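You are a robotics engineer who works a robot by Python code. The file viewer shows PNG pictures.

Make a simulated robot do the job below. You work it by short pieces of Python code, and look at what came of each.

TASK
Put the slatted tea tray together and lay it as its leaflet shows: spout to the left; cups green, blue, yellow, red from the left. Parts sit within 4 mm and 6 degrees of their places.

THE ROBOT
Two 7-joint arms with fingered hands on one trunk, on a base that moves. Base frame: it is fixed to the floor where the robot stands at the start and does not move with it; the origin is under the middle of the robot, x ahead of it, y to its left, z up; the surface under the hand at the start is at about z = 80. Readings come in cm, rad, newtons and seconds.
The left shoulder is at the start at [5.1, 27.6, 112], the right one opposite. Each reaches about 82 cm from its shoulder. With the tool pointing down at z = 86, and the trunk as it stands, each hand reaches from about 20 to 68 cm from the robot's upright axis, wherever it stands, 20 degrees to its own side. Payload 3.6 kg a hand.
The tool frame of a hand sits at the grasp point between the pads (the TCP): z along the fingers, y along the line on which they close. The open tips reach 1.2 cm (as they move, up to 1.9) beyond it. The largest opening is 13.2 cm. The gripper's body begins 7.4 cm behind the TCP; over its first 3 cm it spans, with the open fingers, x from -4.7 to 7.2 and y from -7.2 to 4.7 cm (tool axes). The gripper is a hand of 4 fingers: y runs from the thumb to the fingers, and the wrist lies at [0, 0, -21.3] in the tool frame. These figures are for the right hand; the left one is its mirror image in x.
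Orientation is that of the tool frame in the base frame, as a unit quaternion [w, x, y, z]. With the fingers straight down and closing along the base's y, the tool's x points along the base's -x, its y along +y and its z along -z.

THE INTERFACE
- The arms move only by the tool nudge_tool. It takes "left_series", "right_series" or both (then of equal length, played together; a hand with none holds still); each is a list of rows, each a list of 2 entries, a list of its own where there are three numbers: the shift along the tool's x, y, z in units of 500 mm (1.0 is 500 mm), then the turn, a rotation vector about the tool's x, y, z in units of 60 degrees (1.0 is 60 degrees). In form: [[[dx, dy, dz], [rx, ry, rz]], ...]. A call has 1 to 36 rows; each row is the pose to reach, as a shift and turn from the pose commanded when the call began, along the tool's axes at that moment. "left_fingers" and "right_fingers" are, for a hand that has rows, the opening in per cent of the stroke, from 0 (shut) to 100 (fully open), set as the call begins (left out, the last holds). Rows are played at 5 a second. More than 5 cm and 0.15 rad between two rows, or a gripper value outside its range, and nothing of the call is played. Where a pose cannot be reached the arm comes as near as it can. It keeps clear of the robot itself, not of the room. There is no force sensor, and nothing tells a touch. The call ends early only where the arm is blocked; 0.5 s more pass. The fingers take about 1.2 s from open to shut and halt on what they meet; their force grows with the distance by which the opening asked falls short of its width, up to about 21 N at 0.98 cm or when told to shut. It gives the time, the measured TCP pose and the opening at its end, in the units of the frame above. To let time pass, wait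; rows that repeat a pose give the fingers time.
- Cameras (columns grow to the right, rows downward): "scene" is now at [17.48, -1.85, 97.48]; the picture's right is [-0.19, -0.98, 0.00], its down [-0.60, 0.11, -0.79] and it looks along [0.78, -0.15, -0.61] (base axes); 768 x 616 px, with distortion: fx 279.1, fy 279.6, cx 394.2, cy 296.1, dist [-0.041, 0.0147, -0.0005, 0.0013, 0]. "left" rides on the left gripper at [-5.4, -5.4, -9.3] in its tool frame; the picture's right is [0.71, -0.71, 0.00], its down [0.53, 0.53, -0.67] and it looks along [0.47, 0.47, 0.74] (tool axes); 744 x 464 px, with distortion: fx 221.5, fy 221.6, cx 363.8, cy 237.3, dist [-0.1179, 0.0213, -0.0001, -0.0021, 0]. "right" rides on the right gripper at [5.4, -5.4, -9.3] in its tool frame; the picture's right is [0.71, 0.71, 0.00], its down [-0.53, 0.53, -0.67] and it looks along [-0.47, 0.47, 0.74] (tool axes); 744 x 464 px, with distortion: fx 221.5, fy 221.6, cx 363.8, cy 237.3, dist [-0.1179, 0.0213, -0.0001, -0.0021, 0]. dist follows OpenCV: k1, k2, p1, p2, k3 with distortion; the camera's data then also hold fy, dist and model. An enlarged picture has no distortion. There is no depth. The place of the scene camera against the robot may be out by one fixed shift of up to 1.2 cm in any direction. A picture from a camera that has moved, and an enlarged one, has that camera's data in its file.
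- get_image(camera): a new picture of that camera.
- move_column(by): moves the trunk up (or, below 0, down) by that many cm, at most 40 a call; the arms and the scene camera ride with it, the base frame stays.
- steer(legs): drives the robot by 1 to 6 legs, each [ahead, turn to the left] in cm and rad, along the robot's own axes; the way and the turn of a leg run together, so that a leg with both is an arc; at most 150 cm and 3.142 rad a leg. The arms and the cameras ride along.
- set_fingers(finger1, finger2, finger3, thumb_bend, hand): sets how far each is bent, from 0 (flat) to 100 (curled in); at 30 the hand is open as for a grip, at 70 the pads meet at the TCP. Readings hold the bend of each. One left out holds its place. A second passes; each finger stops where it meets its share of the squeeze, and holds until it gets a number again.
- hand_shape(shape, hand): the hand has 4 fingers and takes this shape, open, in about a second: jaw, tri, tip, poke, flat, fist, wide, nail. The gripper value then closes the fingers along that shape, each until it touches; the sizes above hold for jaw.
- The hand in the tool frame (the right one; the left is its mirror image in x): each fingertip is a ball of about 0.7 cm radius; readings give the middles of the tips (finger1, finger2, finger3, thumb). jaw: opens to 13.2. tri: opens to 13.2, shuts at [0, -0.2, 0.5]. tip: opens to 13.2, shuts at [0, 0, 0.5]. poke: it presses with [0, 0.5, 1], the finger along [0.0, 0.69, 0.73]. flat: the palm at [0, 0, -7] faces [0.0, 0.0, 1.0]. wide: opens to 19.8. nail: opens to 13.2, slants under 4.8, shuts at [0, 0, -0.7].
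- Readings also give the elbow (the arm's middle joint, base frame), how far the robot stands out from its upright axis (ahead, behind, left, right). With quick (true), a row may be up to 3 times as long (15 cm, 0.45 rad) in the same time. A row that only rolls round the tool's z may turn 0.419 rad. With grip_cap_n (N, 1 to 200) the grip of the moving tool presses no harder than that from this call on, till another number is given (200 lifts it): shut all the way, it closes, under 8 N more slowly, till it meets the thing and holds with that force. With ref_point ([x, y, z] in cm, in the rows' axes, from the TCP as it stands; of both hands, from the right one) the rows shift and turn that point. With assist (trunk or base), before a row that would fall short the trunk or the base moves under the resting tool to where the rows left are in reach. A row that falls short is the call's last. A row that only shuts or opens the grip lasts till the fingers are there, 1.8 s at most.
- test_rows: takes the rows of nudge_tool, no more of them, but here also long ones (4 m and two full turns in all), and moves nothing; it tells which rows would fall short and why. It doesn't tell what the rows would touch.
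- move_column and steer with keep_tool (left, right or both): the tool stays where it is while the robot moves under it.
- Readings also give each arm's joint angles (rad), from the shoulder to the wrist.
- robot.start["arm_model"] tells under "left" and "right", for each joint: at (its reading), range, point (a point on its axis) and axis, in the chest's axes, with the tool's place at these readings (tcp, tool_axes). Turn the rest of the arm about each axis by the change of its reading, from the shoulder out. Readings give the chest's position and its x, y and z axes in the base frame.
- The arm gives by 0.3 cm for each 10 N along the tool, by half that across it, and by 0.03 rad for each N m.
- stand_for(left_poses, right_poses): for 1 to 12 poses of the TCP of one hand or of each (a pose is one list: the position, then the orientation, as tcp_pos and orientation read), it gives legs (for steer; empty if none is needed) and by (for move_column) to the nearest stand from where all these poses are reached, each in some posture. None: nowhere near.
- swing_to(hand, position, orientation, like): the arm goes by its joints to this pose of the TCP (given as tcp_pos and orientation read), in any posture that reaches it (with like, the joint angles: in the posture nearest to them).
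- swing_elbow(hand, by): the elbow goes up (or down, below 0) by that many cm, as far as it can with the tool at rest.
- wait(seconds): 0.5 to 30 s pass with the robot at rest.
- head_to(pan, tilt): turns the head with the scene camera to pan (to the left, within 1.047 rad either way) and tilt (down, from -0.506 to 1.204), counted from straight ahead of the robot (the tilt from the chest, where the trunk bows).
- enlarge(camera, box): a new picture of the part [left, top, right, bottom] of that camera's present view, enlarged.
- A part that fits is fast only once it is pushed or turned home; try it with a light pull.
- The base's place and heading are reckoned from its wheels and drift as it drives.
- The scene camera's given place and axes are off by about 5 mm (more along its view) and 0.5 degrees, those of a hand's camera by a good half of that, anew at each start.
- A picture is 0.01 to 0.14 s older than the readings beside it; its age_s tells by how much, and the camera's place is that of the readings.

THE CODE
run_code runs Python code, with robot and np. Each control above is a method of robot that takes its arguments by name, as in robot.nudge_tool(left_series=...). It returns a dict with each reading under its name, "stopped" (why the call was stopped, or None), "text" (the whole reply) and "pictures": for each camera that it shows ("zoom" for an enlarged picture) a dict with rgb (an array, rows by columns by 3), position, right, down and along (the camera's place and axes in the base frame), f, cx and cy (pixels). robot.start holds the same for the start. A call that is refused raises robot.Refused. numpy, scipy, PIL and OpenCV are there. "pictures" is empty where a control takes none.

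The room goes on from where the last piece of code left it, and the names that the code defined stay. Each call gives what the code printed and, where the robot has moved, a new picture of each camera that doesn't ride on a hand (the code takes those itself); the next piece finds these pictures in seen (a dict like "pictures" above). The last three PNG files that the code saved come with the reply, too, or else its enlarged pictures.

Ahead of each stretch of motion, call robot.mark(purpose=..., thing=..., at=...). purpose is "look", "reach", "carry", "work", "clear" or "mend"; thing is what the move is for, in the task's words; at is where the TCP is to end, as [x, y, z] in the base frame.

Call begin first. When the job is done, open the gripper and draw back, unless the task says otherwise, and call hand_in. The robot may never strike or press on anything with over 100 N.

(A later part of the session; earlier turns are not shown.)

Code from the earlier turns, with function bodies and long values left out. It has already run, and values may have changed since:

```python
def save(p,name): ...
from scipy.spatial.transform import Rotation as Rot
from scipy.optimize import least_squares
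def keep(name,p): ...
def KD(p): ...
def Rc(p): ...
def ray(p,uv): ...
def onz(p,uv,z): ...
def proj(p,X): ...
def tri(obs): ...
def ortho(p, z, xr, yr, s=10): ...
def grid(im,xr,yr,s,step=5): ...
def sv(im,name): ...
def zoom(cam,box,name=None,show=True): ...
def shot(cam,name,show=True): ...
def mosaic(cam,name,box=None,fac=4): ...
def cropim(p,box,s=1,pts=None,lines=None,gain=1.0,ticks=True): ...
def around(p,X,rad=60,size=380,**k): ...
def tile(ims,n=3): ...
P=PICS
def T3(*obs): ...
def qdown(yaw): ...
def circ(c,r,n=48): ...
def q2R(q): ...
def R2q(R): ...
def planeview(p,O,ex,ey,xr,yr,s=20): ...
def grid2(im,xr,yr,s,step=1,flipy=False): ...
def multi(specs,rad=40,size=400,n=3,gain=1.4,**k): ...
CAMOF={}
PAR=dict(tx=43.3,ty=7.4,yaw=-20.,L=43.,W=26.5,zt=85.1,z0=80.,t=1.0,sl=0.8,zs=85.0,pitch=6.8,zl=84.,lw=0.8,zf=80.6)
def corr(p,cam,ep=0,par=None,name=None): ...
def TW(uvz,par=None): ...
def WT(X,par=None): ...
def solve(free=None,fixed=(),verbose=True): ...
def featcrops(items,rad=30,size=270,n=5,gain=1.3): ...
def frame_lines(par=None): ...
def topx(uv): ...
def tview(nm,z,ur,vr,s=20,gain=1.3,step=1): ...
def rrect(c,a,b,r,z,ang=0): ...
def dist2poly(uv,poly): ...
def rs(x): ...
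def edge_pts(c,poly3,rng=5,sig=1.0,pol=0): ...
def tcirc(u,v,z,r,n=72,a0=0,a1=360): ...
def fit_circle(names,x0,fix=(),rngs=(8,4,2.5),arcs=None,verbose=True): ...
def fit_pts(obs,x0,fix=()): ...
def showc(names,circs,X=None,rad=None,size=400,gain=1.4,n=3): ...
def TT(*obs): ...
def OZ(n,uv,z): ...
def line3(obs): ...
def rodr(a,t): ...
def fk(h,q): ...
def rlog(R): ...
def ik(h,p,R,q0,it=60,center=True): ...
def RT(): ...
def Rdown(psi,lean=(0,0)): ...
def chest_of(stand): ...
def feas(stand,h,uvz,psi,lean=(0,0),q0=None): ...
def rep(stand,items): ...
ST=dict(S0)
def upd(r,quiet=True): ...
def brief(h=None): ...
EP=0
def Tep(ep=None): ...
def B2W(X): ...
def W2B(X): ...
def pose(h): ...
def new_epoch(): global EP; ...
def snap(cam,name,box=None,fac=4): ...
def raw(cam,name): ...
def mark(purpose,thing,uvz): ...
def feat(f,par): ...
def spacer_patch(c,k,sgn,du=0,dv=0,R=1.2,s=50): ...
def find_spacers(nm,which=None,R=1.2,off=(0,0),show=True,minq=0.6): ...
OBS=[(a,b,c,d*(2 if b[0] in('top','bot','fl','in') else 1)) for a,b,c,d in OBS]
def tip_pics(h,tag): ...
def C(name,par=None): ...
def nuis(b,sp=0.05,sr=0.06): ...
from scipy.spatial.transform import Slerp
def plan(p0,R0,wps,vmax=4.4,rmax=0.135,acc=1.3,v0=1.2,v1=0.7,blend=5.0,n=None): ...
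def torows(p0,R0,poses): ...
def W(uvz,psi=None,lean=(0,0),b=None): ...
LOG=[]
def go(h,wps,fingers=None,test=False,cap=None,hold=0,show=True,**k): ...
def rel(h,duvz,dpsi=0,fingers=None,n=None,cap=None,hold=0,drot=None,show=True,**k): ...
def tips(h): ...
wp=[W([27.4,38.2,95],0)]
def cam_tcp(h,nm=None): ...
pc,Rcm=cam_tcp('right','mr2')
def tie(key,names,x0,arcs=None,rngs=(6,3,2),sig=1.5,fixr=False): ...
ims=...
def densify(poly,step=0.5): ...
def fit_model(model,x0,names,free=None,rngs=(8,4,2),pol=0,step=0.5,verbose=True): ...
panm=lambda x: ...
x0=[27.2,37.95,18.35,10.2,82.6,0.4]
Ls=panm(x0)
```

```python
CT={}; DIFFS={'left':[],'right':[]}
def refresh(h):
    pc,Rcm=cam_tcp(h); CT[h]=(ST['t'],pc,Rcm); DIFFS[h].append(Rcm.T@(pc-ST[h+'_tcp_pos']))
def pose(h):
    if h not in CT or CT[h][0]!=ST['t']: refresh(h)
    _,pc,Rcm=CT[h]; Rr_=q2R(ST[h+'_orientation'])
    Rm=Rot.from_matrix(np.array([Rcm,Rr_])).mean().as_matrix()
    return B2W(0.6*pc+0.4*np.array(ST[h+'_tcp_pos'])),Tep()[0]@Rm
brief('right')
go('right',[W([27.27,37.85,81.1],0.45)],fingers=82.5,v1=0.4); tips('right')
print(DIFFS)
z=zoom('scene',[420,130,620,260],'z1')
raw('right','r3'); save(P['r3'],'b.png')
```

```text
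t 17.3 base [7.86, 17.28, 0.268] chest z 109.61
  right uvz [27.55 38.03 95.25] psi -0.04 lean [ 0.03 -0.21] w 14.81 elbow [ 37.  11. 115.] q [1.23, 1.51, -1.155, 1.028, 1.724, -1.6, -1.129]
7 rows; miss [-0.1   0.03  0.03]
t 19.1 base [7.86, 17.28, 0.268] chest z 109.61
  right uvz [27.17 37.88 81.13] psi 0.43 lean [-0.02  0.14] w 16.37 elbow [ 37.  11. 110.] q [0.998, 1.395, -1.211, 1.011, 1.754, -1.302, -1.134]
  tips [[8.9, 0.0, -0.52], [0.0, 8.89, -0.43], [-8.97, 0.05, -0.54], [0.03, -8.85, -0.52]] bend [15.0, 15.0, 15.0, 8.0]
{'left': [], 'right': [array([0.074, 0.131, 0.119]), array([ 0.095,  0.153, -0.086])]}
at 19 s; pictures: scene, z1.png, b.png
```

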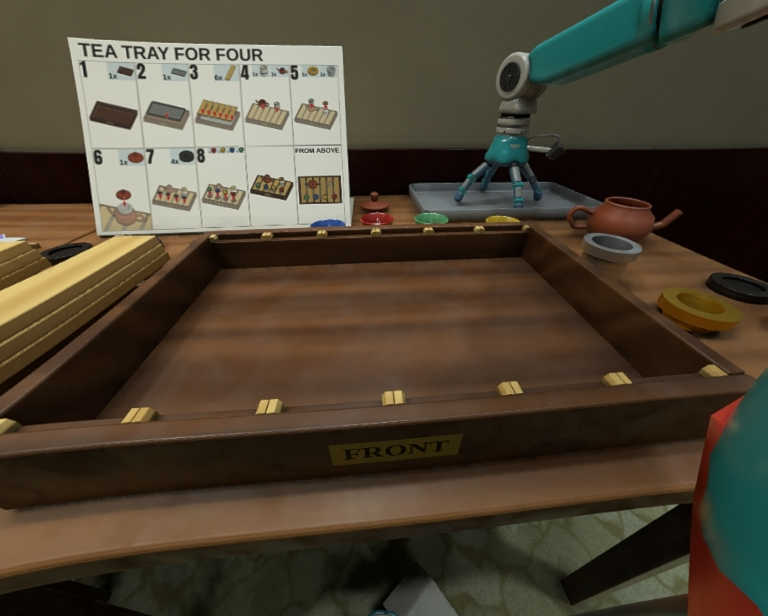

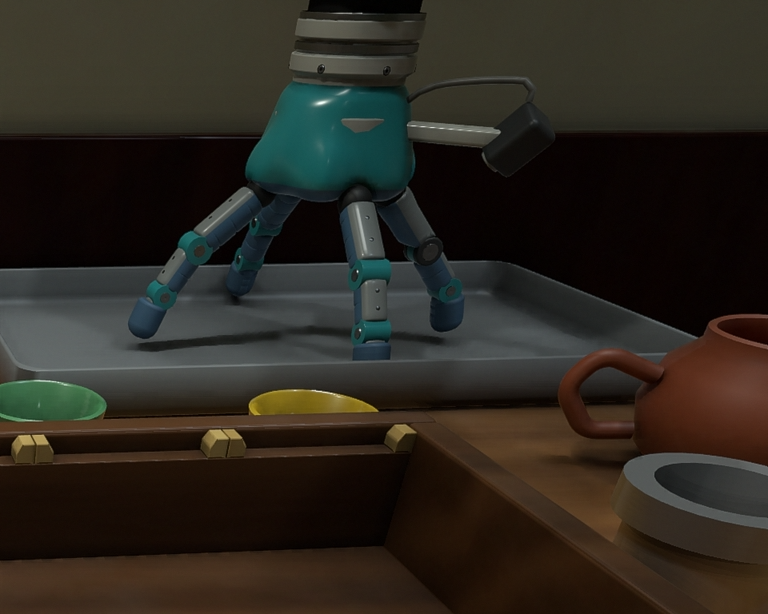

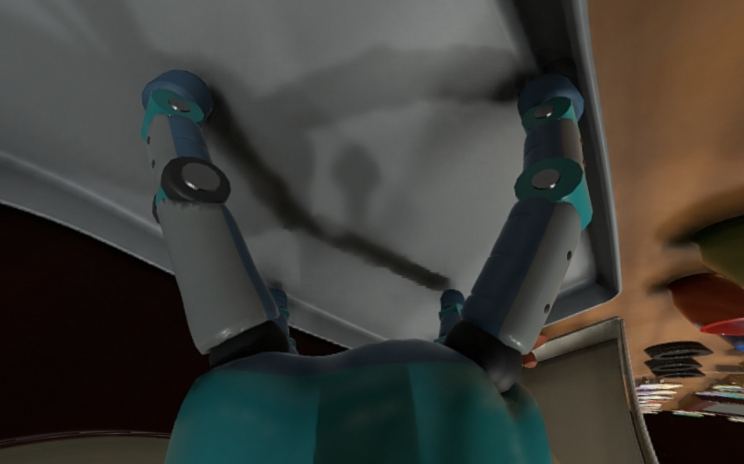

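```python
snap('right','mr3',[0,0,744,400],3); nuis('mr3')
sv(tview('mr3',82.6,(6,48),(25,51),33,step=1),'b.png')
z=zoom('scene',[445,170,565,230],'z1')
```

```text
at 19 s; pictures: b.png, z1.png
```

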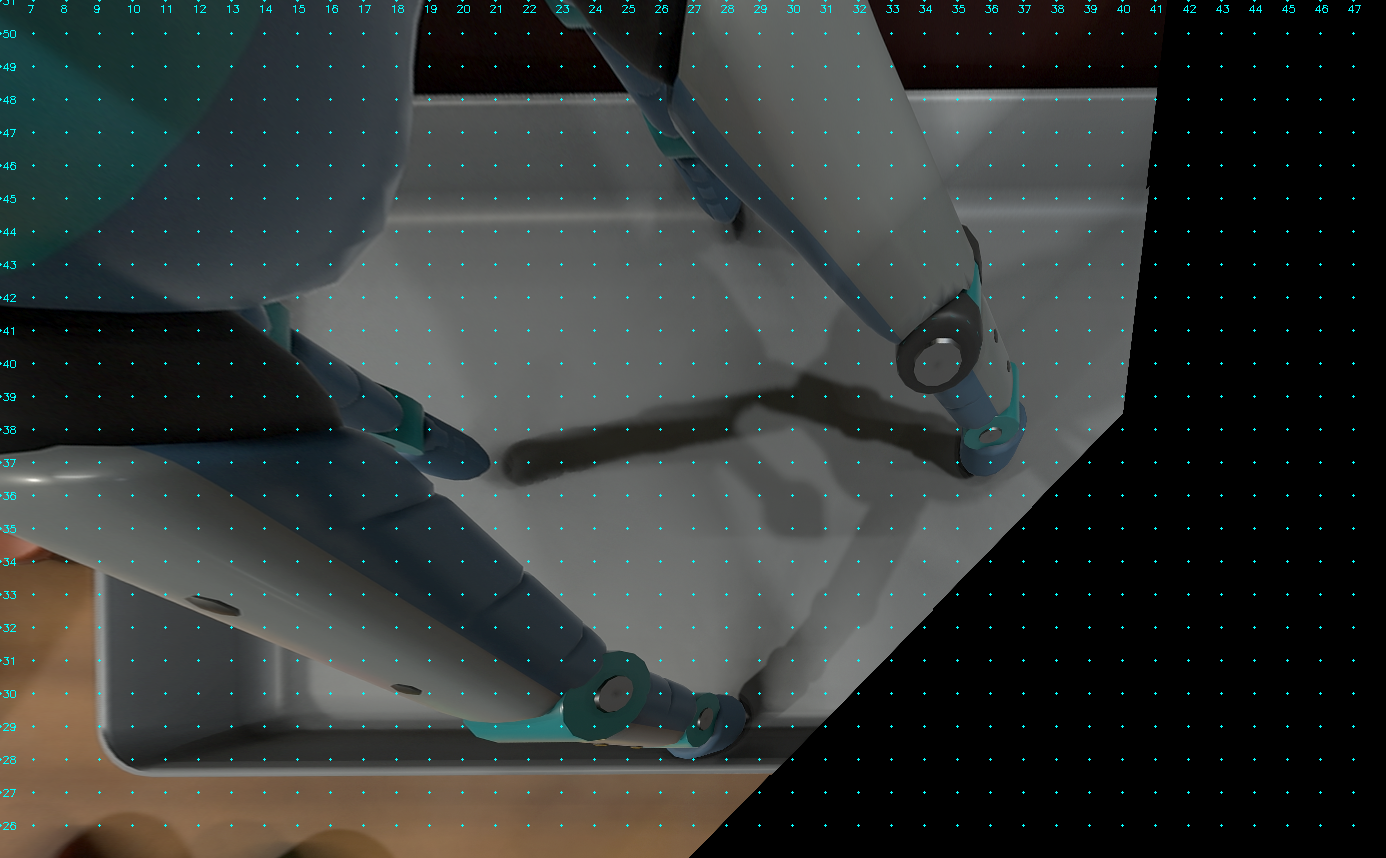

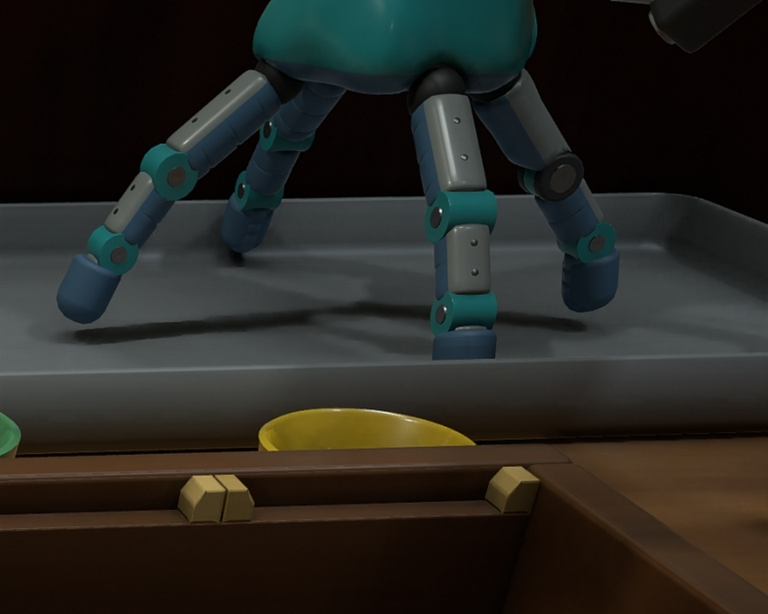

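```python
rel('right',[0.05,0,-0.25],n=1)
r=upd(robot.set_fingers(finger1=6,finger3=6,hand='right')); print(r['text'][:0]); tips('right'); brief('right')
z=zoom('scene',[445,170,565,230],'z1')
```

```text
1 rows; miss [ 0.15 -0.17 -0.03]
t 19.7 base [7.86, 17.28, 0.268] chest z 109.61
  right uvz [27.37 37.71 80.85] psi 0.41 lean [-0.03  0.18] w 16.37 elbow [ 37.  11. 109.] q [0.991, 1.396, -1.211, 1.014, 1.756, -1.295, -1.136]

  tips [[9.17, 0.01, -0.61], [0.0, 8.89, -0.43], [-9.12, -0.03, -0.67], [0.03, -8.85, -0.52]] bend [11.0, 15.0, 10.0, 7.0]
t 20.5 base [7.86, 17.28, 0.268] chest z 109.61
  right uvz [27.24 37.69 80.91] psi 0.41 lean [0.03 0.15] w 11.24 elbow [ 37.  11. 109.] q [0.991, 1.398, -1.211, 1.018, 1.754, -1.295, -1.133]
at 21 s; pictures: scene, z1.png
```

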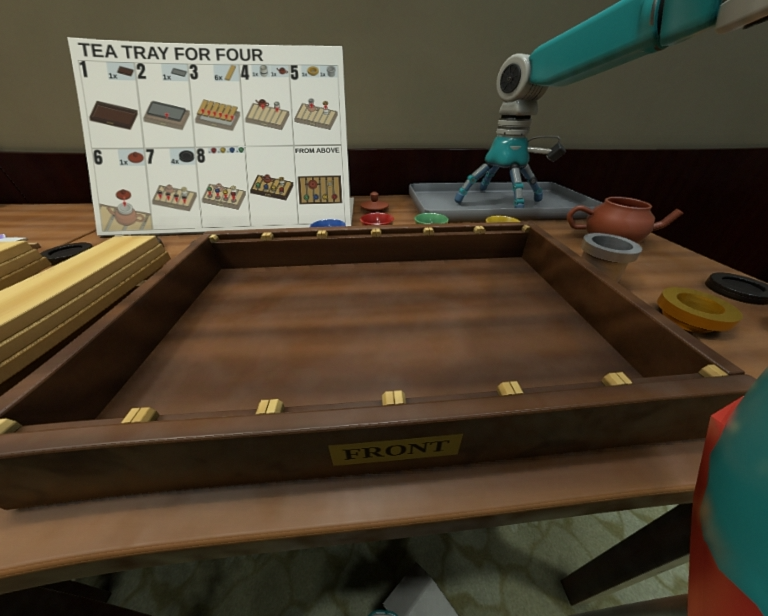

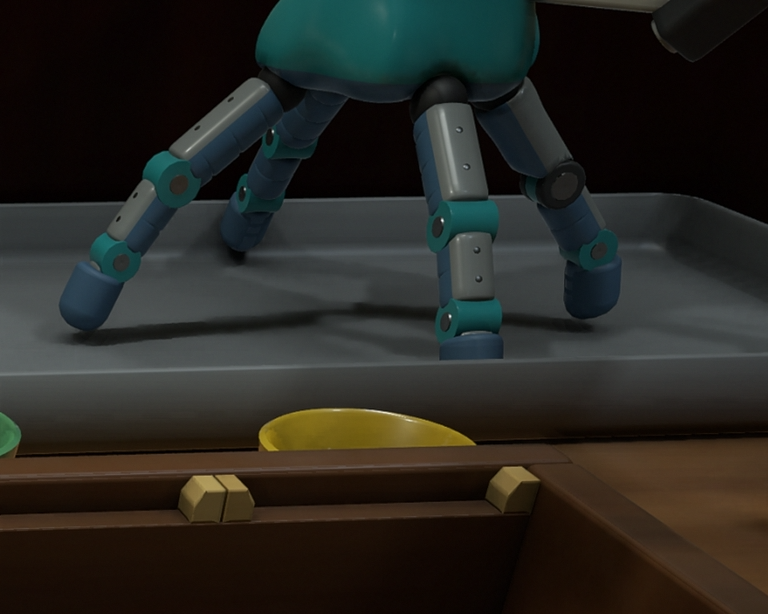

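```python
mark('carry','drip pan',[0,0,81.7])
rel('right',[0,0,2.0],n=3); tips('right')
z=zoom('scene',[400,160,620,240],'z1')
```

```text
3 rows; miss [ 0.02  0.16 -0.1 ]
t 21.6 base [7.86, 17.28, 0.268] chest z 109.61
  right uvz [27.26 37.85 82.81] psi 0.37 lean [ 0.02 -0.03] w 11.52 elbow [ 37.  11. 111.] q [1.016, 1.422, -1.197, 1.037, 1.751, -1.333, -1.124]
  tips [[9.51, 0.01, -0.92], [0.0, 8.89, -0.43], [-9.68, -0.02, -0.96], [0.03, -8.85, -0.52]] bend [7.0, 15.0, 2.0, 7.0]
at 22 s; pictures: scene, z1.png
```

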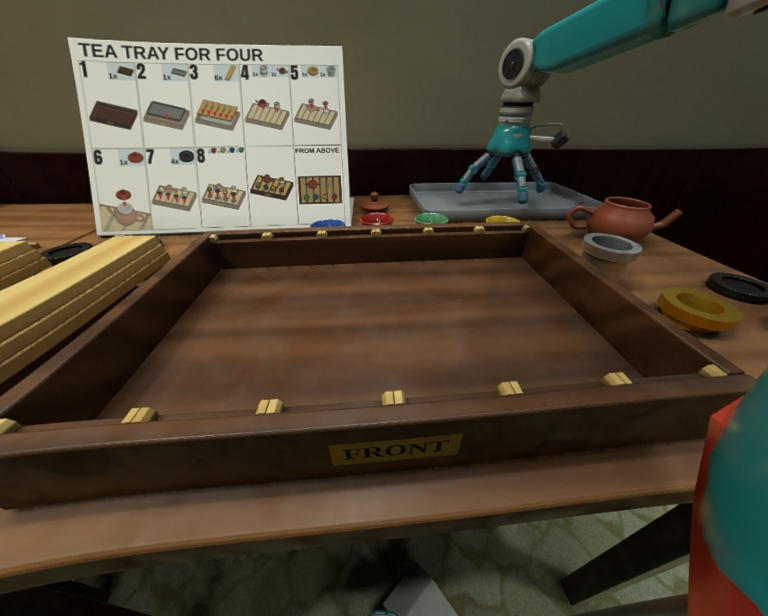

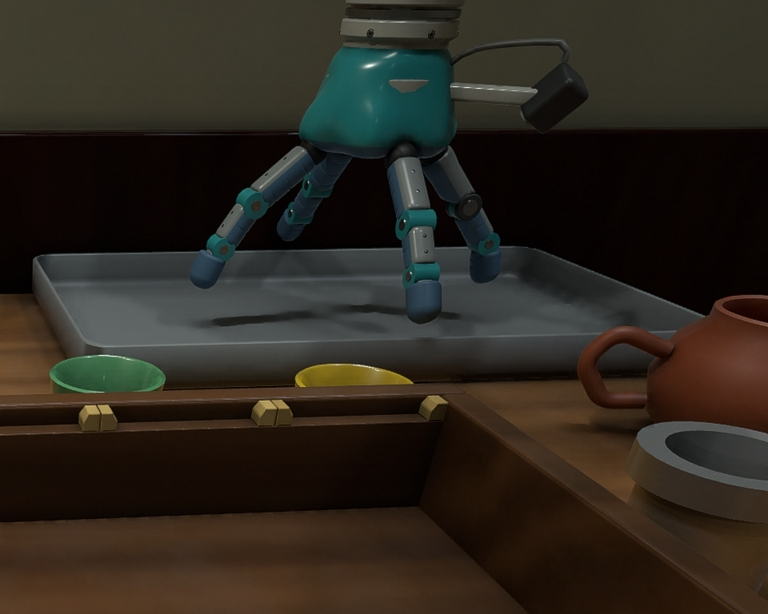

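```python
snap('right','mr4',[0,0,744,400],3); nuis('mr4')
sv(tview('mr4',82.65,(6,48),(25,51),33,step=1),'b.png')
x0=[27.25,37.85,18.33,10.22,82.65,0.45]
z=zoom('scene',[395,170,475,230],'z1',False); CAMOF['z1']=('scene',EP)
Ls=panm(x0)+[TW(rrect(x0[:2],x0[2],x0[3],1.5,80.3,x0[5]))]
sv(tile([cropim(C('z1'),[0,0,768,614],0.9,lines=Ls,gain=1.5),cropim(C('m1'),[760,280,900,400],5,lines=Ls,gain=1.5)],2),'a.png')
```

```text
at 22 s; pictures: b.png, a.png
```

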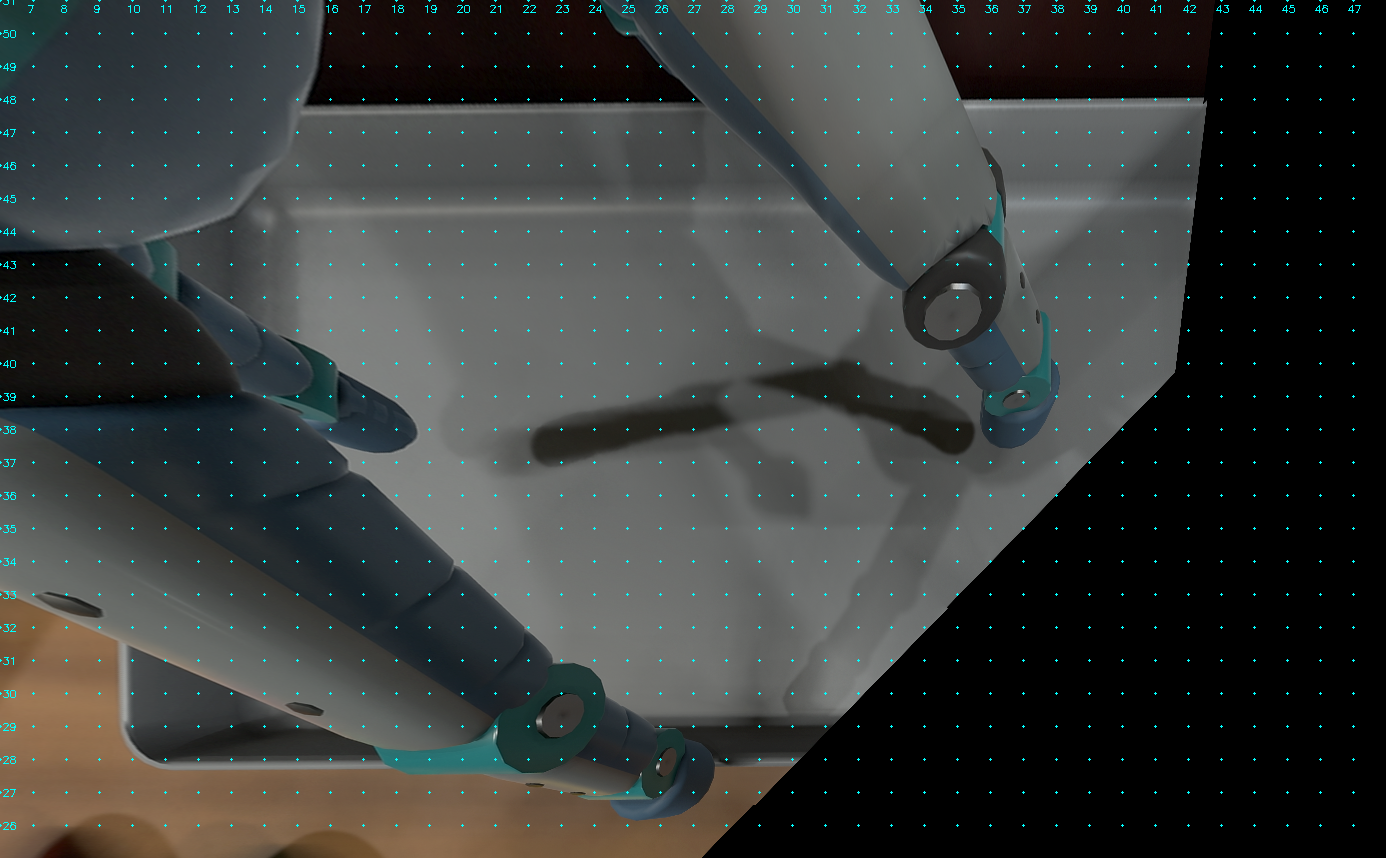

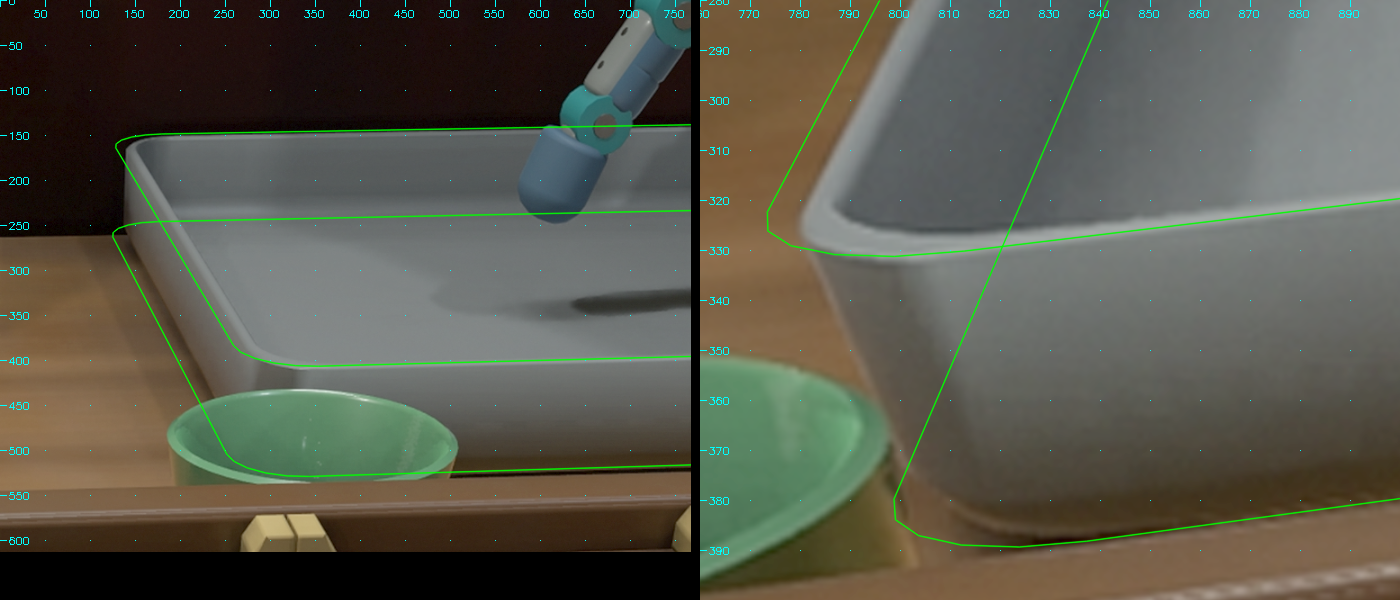

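```python
mark('mend','drip pan',[27.35,37.85,80.85])
go('right',[W([27.35,37.82,80.85],0.45)],fingers=82,n=4,v0=0.1,acc=0.3); tips('right')
rel('right',[0,0,0],fingers=100,n=1); tips('right')
z=zoom('scene',[445,170,565,230],'z1')
mark('carry','drip pan',[0,0,81.7])
rel('right',[0,0,1.0],n=2); tips('right')
z=zoom('scene',[400,160,620,240],'z2')
```

```text
4 rows; miss [-0.02 -0.17 -0.  ]
t 22.9 base [7.86, 17.28, 0.268] chest z 109.61
  right uvz [27.33 37.65 80.85] psi 0.44 lean [0.  0.1] w 16.31 elbow [ 37.  11. 110.] q [0.983, 1.398, -1.197, 1.018, 1.749, -1.297, -1.133]
  tips [[8.71, 0.04, -0.36], [0.01, 8.65, -0.4], [-9.06, 0.06, -0.69], [0.02, -8.79, -0.35]] bend [16.0, 16.0, 12.0, 7.0]
1 rows; miss [0.03 0.06 0.2 ]
t 28.4 base [7.86, 17.28, 0.268] chest z 109.61
  right uvz [27.36 37.71 81.04] psi 0.40 lean [-0.05  0.08] w 18.98 elbow [ 37.  11. 110.] q [0.983, 1.398, -1.197, 1.018, 1.749, -1.299, -1.133]
  tips [[9.17, -0.01, -0.65], [-0.02, 10.44, -1.83], [-9.18, -0.02, -0.67], [-0.08, -10.46, -1.95]] bend [11.0, 0.0, 10.0, 2.0]
2 rows; miss [ 0.19  0.02 -0.23]
t 29.6 base [7.86, 17.28, 0.268] chest z 109.61
  right uvz [27.55 37.73 81.81] psi 0.36 lean [-0.02  0.09] w 18.99 elbow [ 37.  11. 110.] q [0.993, 1.412, -1.19, 1.03, 1.747, -1.316, -1.131]
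  tips [[9.17, -0.01, -0.65], [-0.02, 10.44, -1.83], [-9.18, -0.02, -0.67], [-0.08, -10.46, -1.95]] bend [11.0, 0.0, 10.0, 2.0]
at 30 s; pictures: scene, z1.png, z2.png
```

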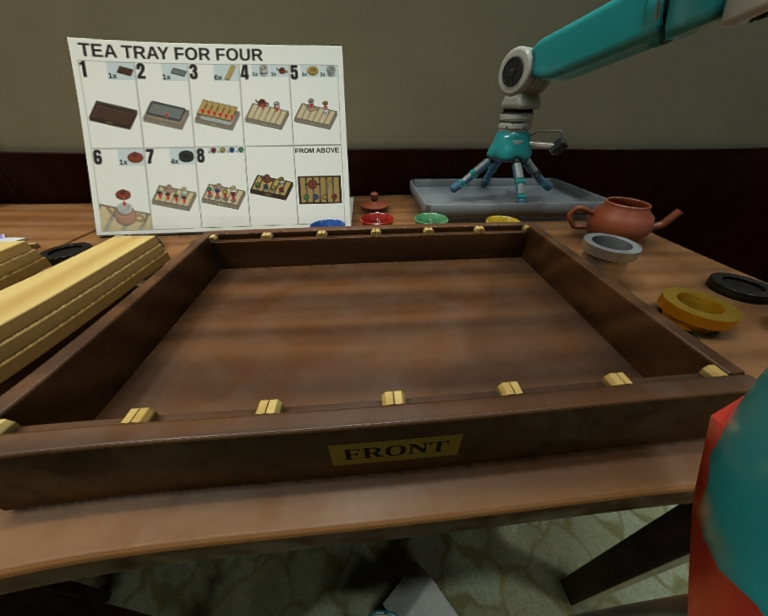

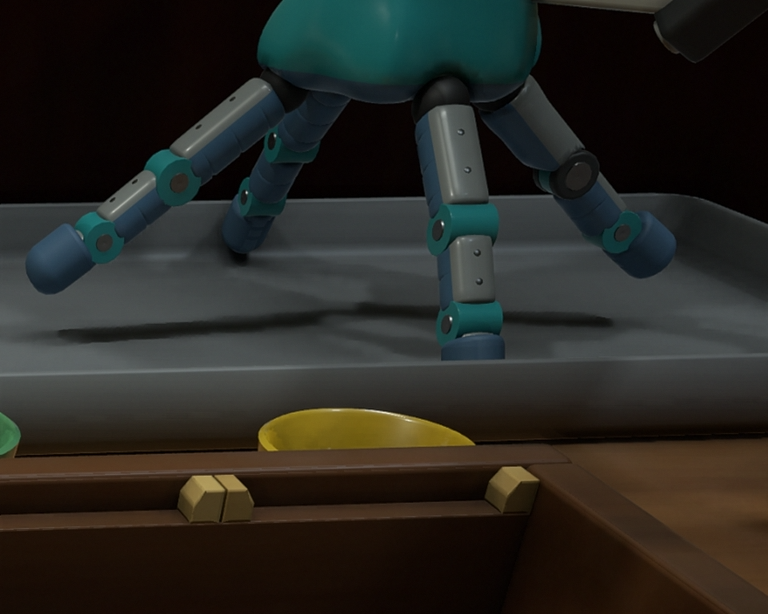

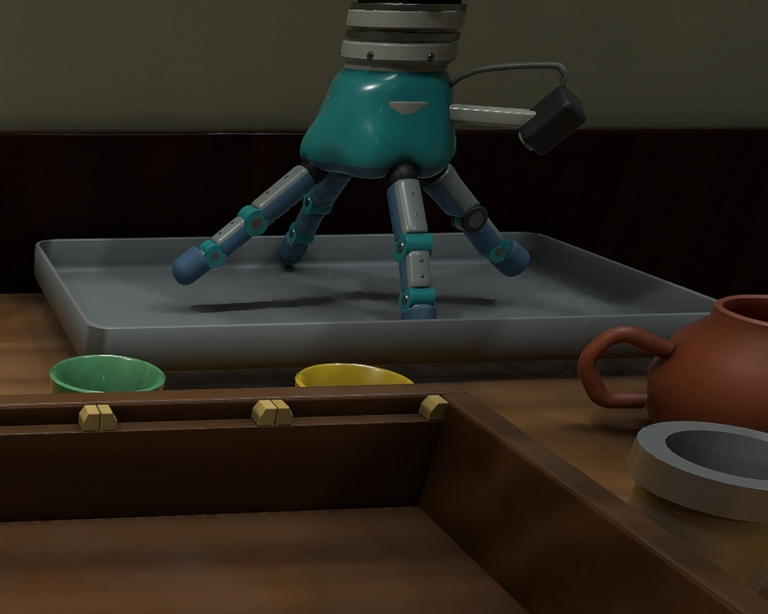

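```python
wp=[W([27.3,37,90.8],0.4,b=3.5),W([21,16,90.8],None,b=10),W([0.1,0,90],0,b=2.5),W([0.1,0,87.3],0)]
go('right',wp,test=True,vmax=3.4,acc=0.6,v0=0.6)
go('right',wp,vmax=3.4,acc=0.6,v0=0.6); tips('right')
snap('right','mr5',[0,0,744,400],3); nuis('mr5')
snap('scene','m5',[0,150,768,480],3); nuis('m5')
save(P['mr5_raw'],'a.png')
```

```text
22 rows: every row is in reach
right fingertips at the last pose, as now bent (base frame): [[35.0, 10.0, 88.0], [47.3, 16.5, 89.2], [52.2, 3.5, 88.0], [39.8, -3.0, 89.3]]
22 rows; miss [ 0.03 -0.04  0.03]
t 36.9 base [7.86, 17.29, 0.268] chest z 109.58
  right uvz [ 0.13 -0.04 87.33] psi 0.28 lean [-0.12 -0.05] w 19.04 elbow [ 25.  14. 110.] q [1.292, 1.063, -1.206, 2.372, 1.501, -1.532, 0.628]
  tips [[9.17, -0.01, -0.65], [-0.02, 10.44, -1.83], [-9.18, -0.02, -0.67], [-0.08, -10.46, -1.95]] bend [11.0, 0.0, 10.0, 2.0]
at 41 s; pictures: scene, a.png
```

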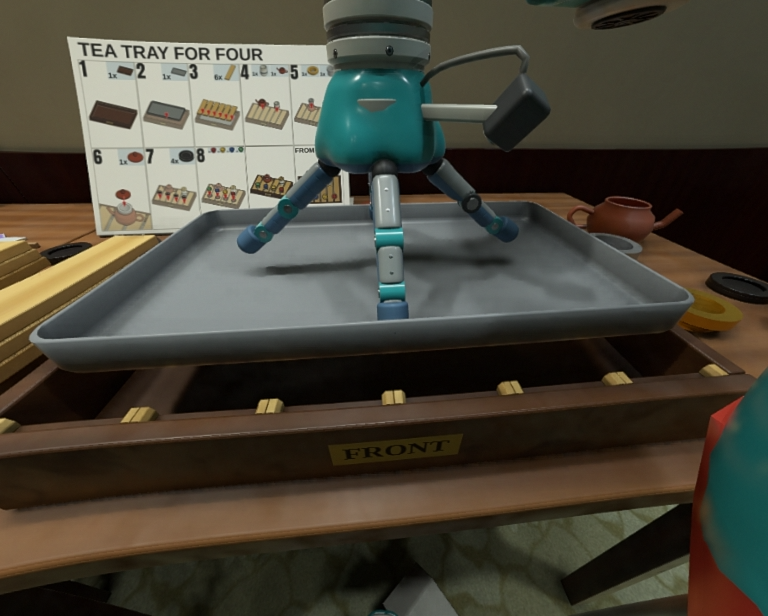

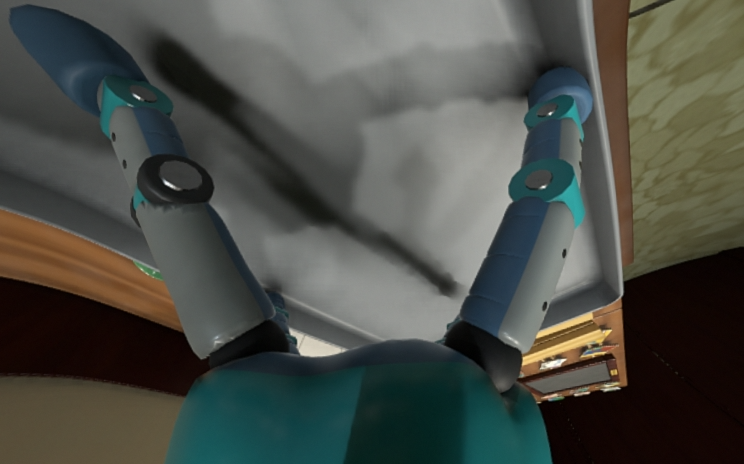

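```python
def register(nm,**k):
    nuis(nm); o,ims=find_spacers(nm,**k); global OBS
    OBS=[a for a in OBS if not(a[0]==nm and a[1][0] in('sp','spo'))]+[(a,b,c,1.5) for a,b,c,d in o]
    return o,ims
o,ims=register('m5',which=[(k,-1) for k in range(-2,3)],minq=0.88); print(len(o))
for k in 'xyzabc': PAR['Pm5_'+k]=PAR['Pm3_'+k]
print([np.round(proj(C('m5'),feat(f,PAR))-uv,1).tolist() for n,f,uv,s in o])
def pan6(x):
    L=rrect([0,0],x[6],x[7],x[8],0); R=Rot.from_euler('zyx',x[[3,4,5]],degrees=True).as_matrix()
    return [TW(L@R.T+x[:3])]
x=np.array([0,0,89.0,0,0,0,18.25,10.12,1.5])
c=C('m5'); print(c['rgb'].shape)
sv(cropim(c,[0,100,2350,900],0.6,lines=pan6(x),gain=1.3),'a.png')
```

```text
10
[[0.9, -0.4], [0.6, 0.1], [0.6, 0.1], [0.6, 0.2], [0.7, 0.1], [0.7, 0.2], [0.7, 0.0], [0.8, 0.1], [0.6, -0.1], [0.7, 0.1]]
(1022, 2360, 3)
at 41 s; pictures: a.png
```

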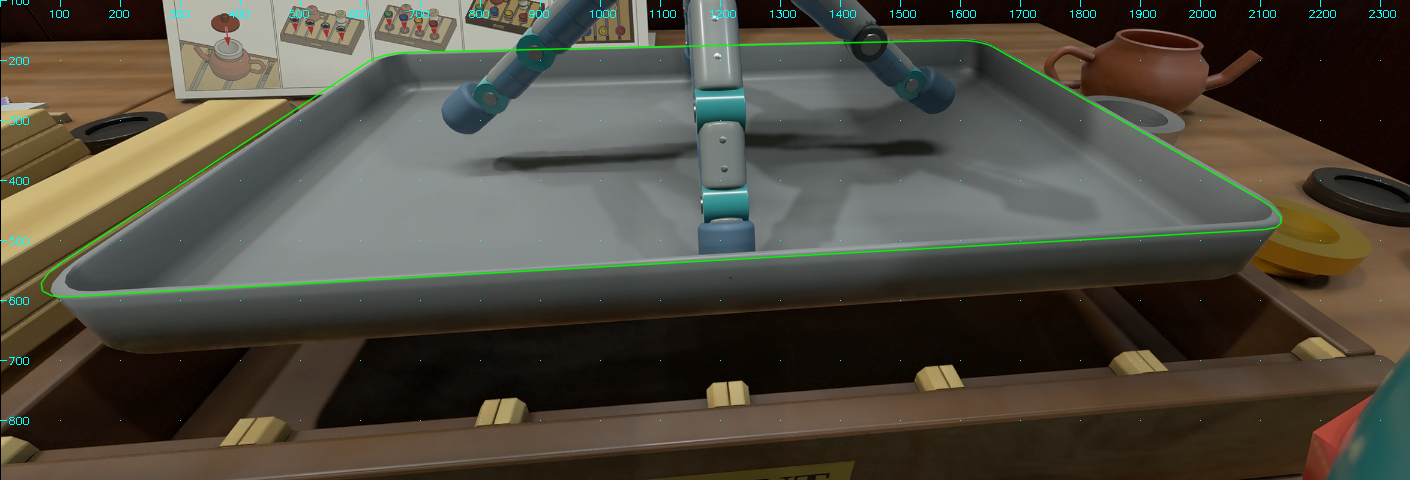

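```python
p0,R0=pose('right'); z=WT(p0)[2]
rel('right',[-0.1,0.05,81.62-z],dpsi=-0.2,vmax=2.0,acc=0.5,v0=0.5,v1=0.25); tips('right')
snap('scene','m6',[0,150,768,480],3); nuis('m6')
for k in 'xyzabc': PAR['Pm6_'+k]=PAR['Pm3_'+k]
snap('right','mr6',[0,0,744,400],3); nuis('mr6')
x=np.array([0,0,83.35,0,0,0,18.1,10.12,1.5])
sv(cropim(C('m6'),[0,200,2350,1000],0.6,lines=pan6(x),gain=1.3),'a.png')
sv(cropim(C('mr6'),[0,0,P['mr6']['rgb'].shape[1],P['mr6']['rgb'].shape[0]],0.5,lines=pan6(x),gain=1.3),'b.png')
```

```text
7 rows; miss [-0.1  -0.07  0.26]
t 45.1 base [7.86, 17.29, 0.268] chest z 109.93
  right uvz [-0.06 -0.06 81.88] psi 0.23 lean [-0.06 -0.06] w 19.01 elbow [ 25.  15. 107.] q [1.196, 1.012, -1.312, 2.328, 1.323, -1.466, 0.621]
  tips [[9.17, -0.01, -0.65], [-0.02, 10.44, -1.83], [-9.18, -0.02, -0.67], [-0.08, -10.46, -1.95]] bend [11.0, 0.0, 10.0, 2.0]
at 49 s; pictures: scene, a.png, b.png
```

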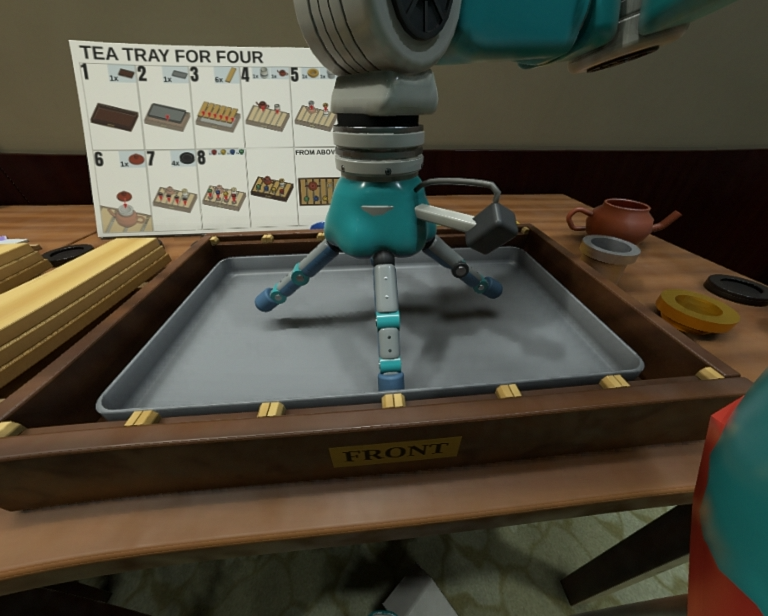

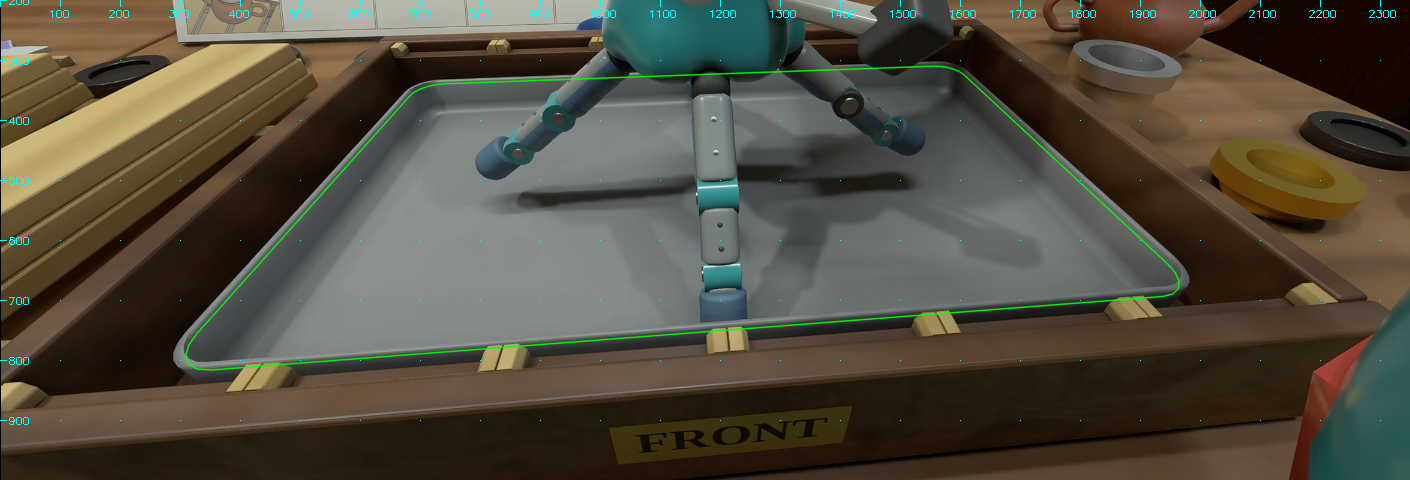

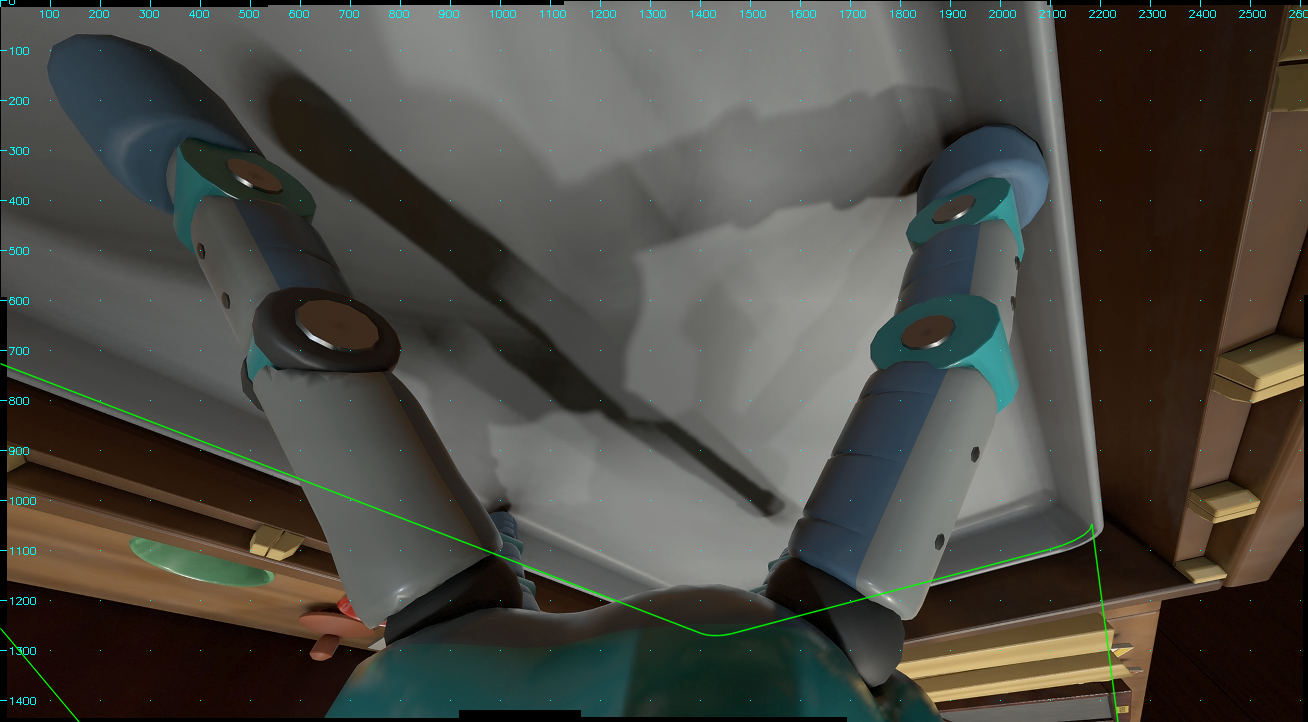

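```python
mark('clear','drip pan',[3,15,101])
rel('right',[0,0,0.5],fingers=80,n=2); tips('right')
go('right',[W([0,0,91],0),W([3,15,101],61)],fingers=58); tips('right')
snap('scene','m7',[0,150,768,480],3); o,ims=register('m7',minq=0.88); print(len(o))
snap('right','mr7',[0,0,744,340],3); o,ims=register('mr7',minq=0.88); print(len(o))
solve(fixed=('zl',))
x=np.array([0,0,83.6,0,0,0,18.1,10.12,1.5])
sv(cropim(C('m7'),[0,200,2350,1000],0.6,lines=pan6(x),gain=1.3),'a.png')
sv(tview('mr7',83.6,(-50,22),(-16,42),19,step=2),'b.png')
```

```text
2 rows; miss [-0.12 -0.02 -0.11]
t 49.9 base [7.86, 17.29, 0.268] chest z 109.92
  right uvz [-0.18 -0.08 82.27] psi 0.21 lean [-0.13 -0.1 ] w 16.89 elbow [ 25.  14. 107.] q [1.203, 1.012, -1.307, 2.328, 1.335, -1.473, 0.621]
  tips [[9.02, 0.06, -0.55], [-0.02, 9.58, -0.94], [-8.91, -0.04, -0.49], [0.03, -8.56, -0.39]] bend [13.0, 5.0, 14.0, 9.0]
13 rows; miss [ 0.29  0.07 -0.19]
t 53.3 base [7.86, 17.28, 0.268] chest z 109.92
  right uvz [  3.29  15.07 100.81] psi 60.80 lean [-0.18  0.13] w 11.5 elbow [ 32.  13. 117.] q [1.389, 1.325, -0.967, 1.948, 1.798, -1.752, -1.033]
  tips [[6.41, 0.01, 0.54], [0.06, 6.4, 0.63], [-6.35, -0.03, 0.55], [-0.03, -6.49, 0.59]] bend [35.0, 35.0, 35.0, 35.0]
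20
14
cost 20.06512405103809 n 148
tx=43.47(0.13), ty=7.36(0.11), yaw=-20.42(0.11), L=41.97(0.06), W=26.91(0.07), zt=85.40(0.19), z0=80.34(0.31), t=1.19(0.03), sl=0.78(0.04), zs=85.37(0.18), pitch=6.60(0.01), lw=0.73(0.16), zf=81.07(0.24), scene_px=0.06(0.06), scene_rx=0.31(0.05), scene_py=-0.09(0.31), scene_ry=-0.41(0.09), scene_pz=-0.15(0.21), scene_rz=0.12(0.07), left_px=0.09(0.14), left_rx=0.13(0.21), left_py=0.13(0.17), left_ry=-0.04(0.16), left_pz=-0.04(0.16), left_rz=-0.09(0.13), right_px=-0.09(0.11), right_rx=0.22(0.13), right_py=0.05(0.14), right_ry=-0.09(0.11), right_pz=0.26(0.16), right_rz=0.35(0.10), sh_x=0.17(0.13), sh_y=0.42(0.12), sh_z=0.16(0.37), e1_x=-0.18(0.07), e1_y=0.48(0.07), e1_a=0.45(0.06), so=-0.02(0.04), red_x=62.99(0.16), red_y=-0.42(0.13), red_z=83.68(0.18), green_x=59.46(0.15), green_y=-7.99(0.13), green_z=83.69(0.18), blue_x=63.34(0.17), blue_y=7.18(0.14), blue_z=83.62(0.24)
at 53 s; pictures: scene, a.png, b.png
```

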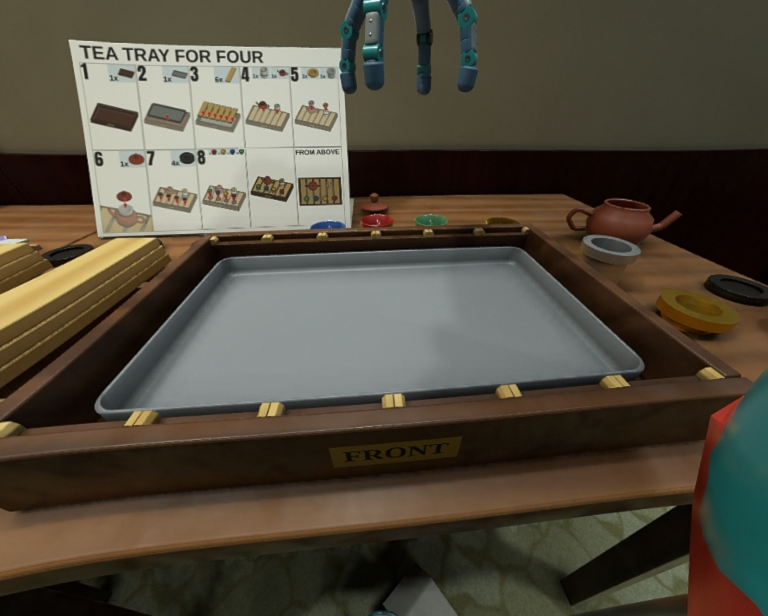

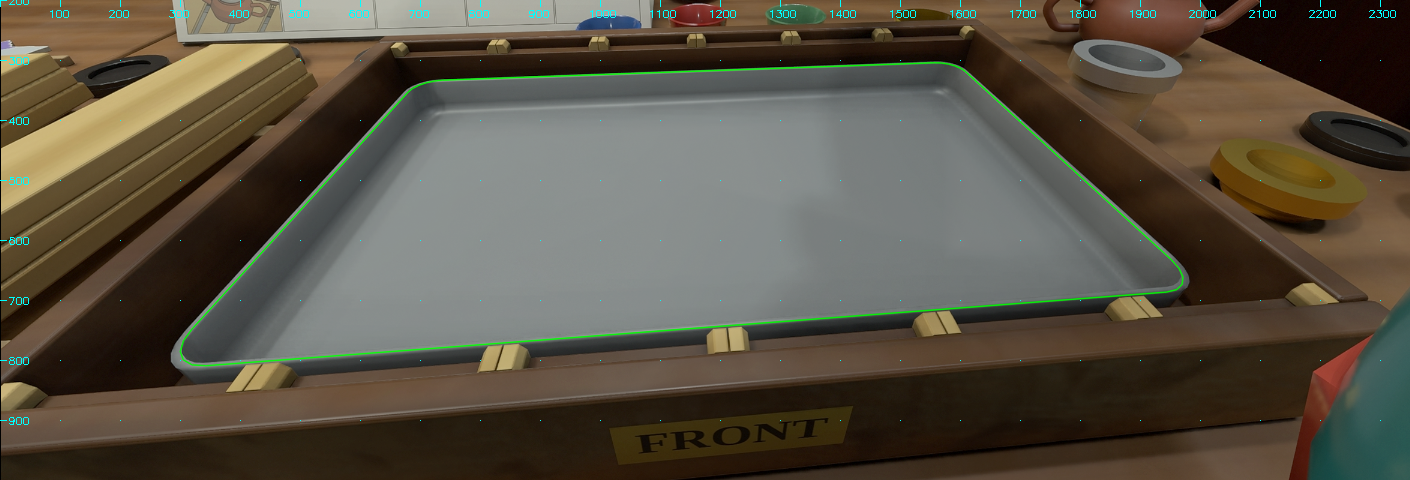

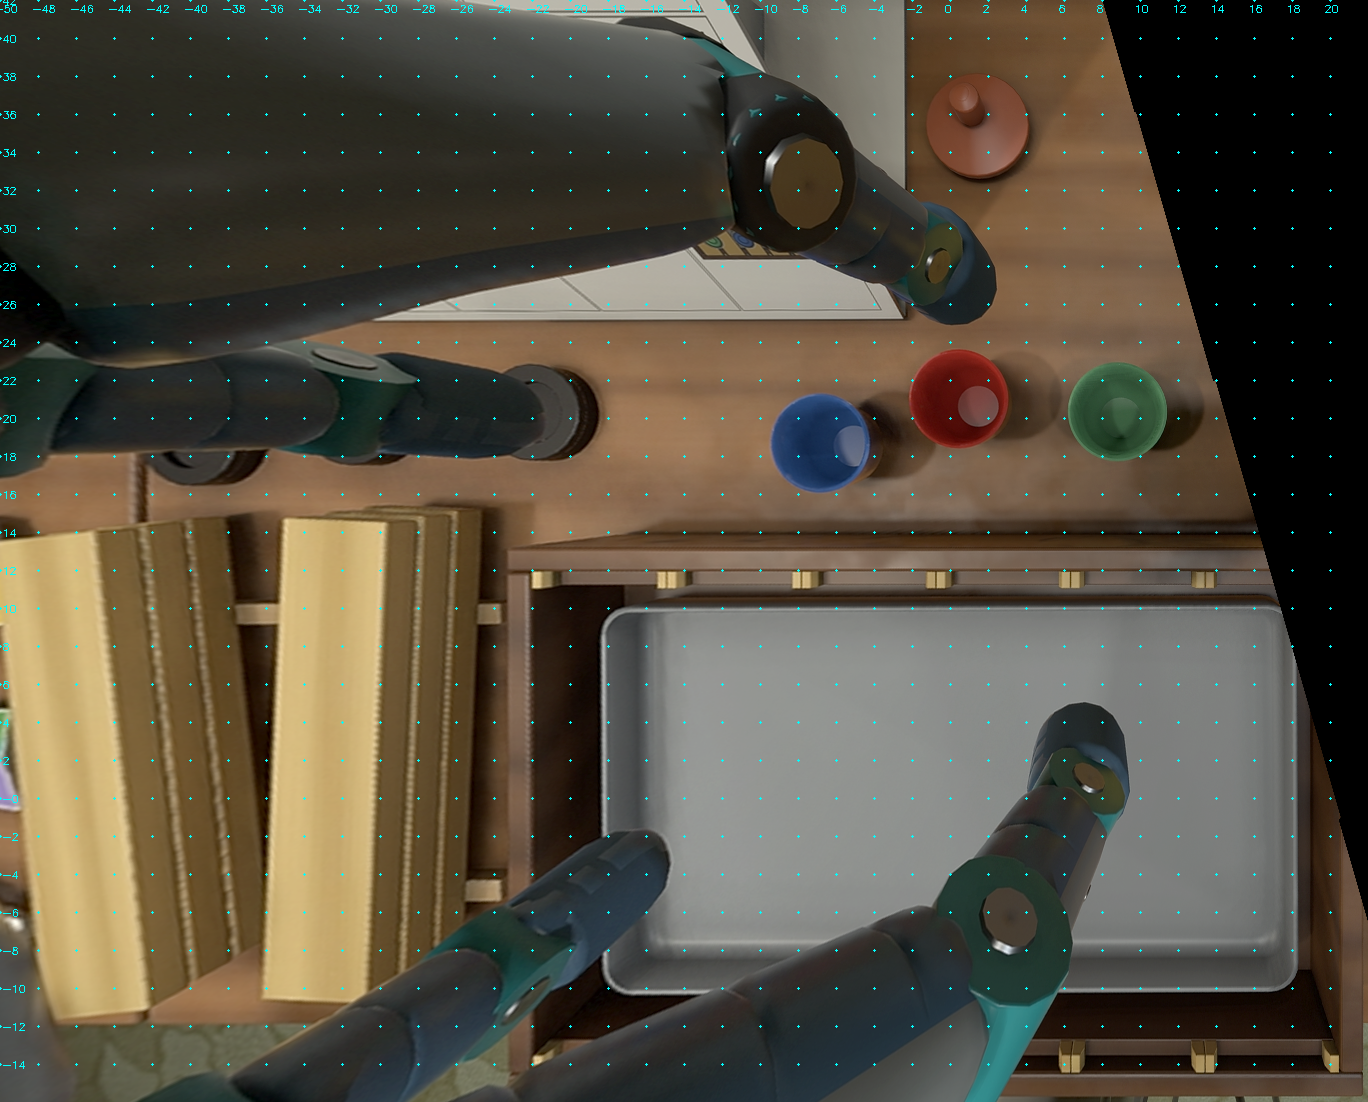

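```python
def slat_top(x):  # u,v,z,yaw,L,W
    a=np.radians(x[3]); e1=np.array([np.cos(a),np.sin(a),0])*x[5]/2; e2=np.array([-np.sin(a),np.cos(a),0])*x[4]/2; c=np.array(x[:3])
    q=[c-e1-e2,c+e1-e2,c+e1+e2,c-e1+e2]
    return [TW(np.array([q[i]*0.97+q[(i+1)%4]*0.03,q[i]*0.03+q[(i+1)%4]*0.97])) for i in range(4)]
def slat_box(x,T=1.2):
    a=np.radians(x[3]); e1=np.array([np.cos(a),np.sin(a),0])*x[5]/2; e2=np.array([-np.sin(a),np.cos(a),0])*x[4]/2; c=np.array(x[:3])
    q=np.array([c-e1-e2,c+e1-e2,c+e1+e2,c-e1+e2,c-e1-e2]); d=np.array([0,0,T])
    return [TW(q),TW(q-d)]+[TW(np.array([q[i],q[i]-d])) for i in range(4)]
sv(tile([tview('mr1',84.8,(-50,-22),(-13,18),24),tview('mr7',84.8,(-50,-22),(-13,18),24)],2),'a.png')
sv(tile([tview('ml0',84.8,(-50,-22),(-13,18),24),tview('mr0',84.8,(-50,-22),(-13,18),24)],2),'b.png')
# back wall of the frame seen square-on
c=C('m3'); O_=TW([0,PAR['W']/2-PAR['t']-PAR['sl'],0])
im=planeview(c,O_,RT()[:,0],[0,0,-1],(-8,8),(-87,-80),80); im=(255*(im/255.)**(1/1.6)).astype('u1')
sv(grid2(im,(-8,8),(-87,-80),80,0.5,flipy=True),'c.png')
```

```text
at 53 s; pictures: a.png, b.png, c.png
```

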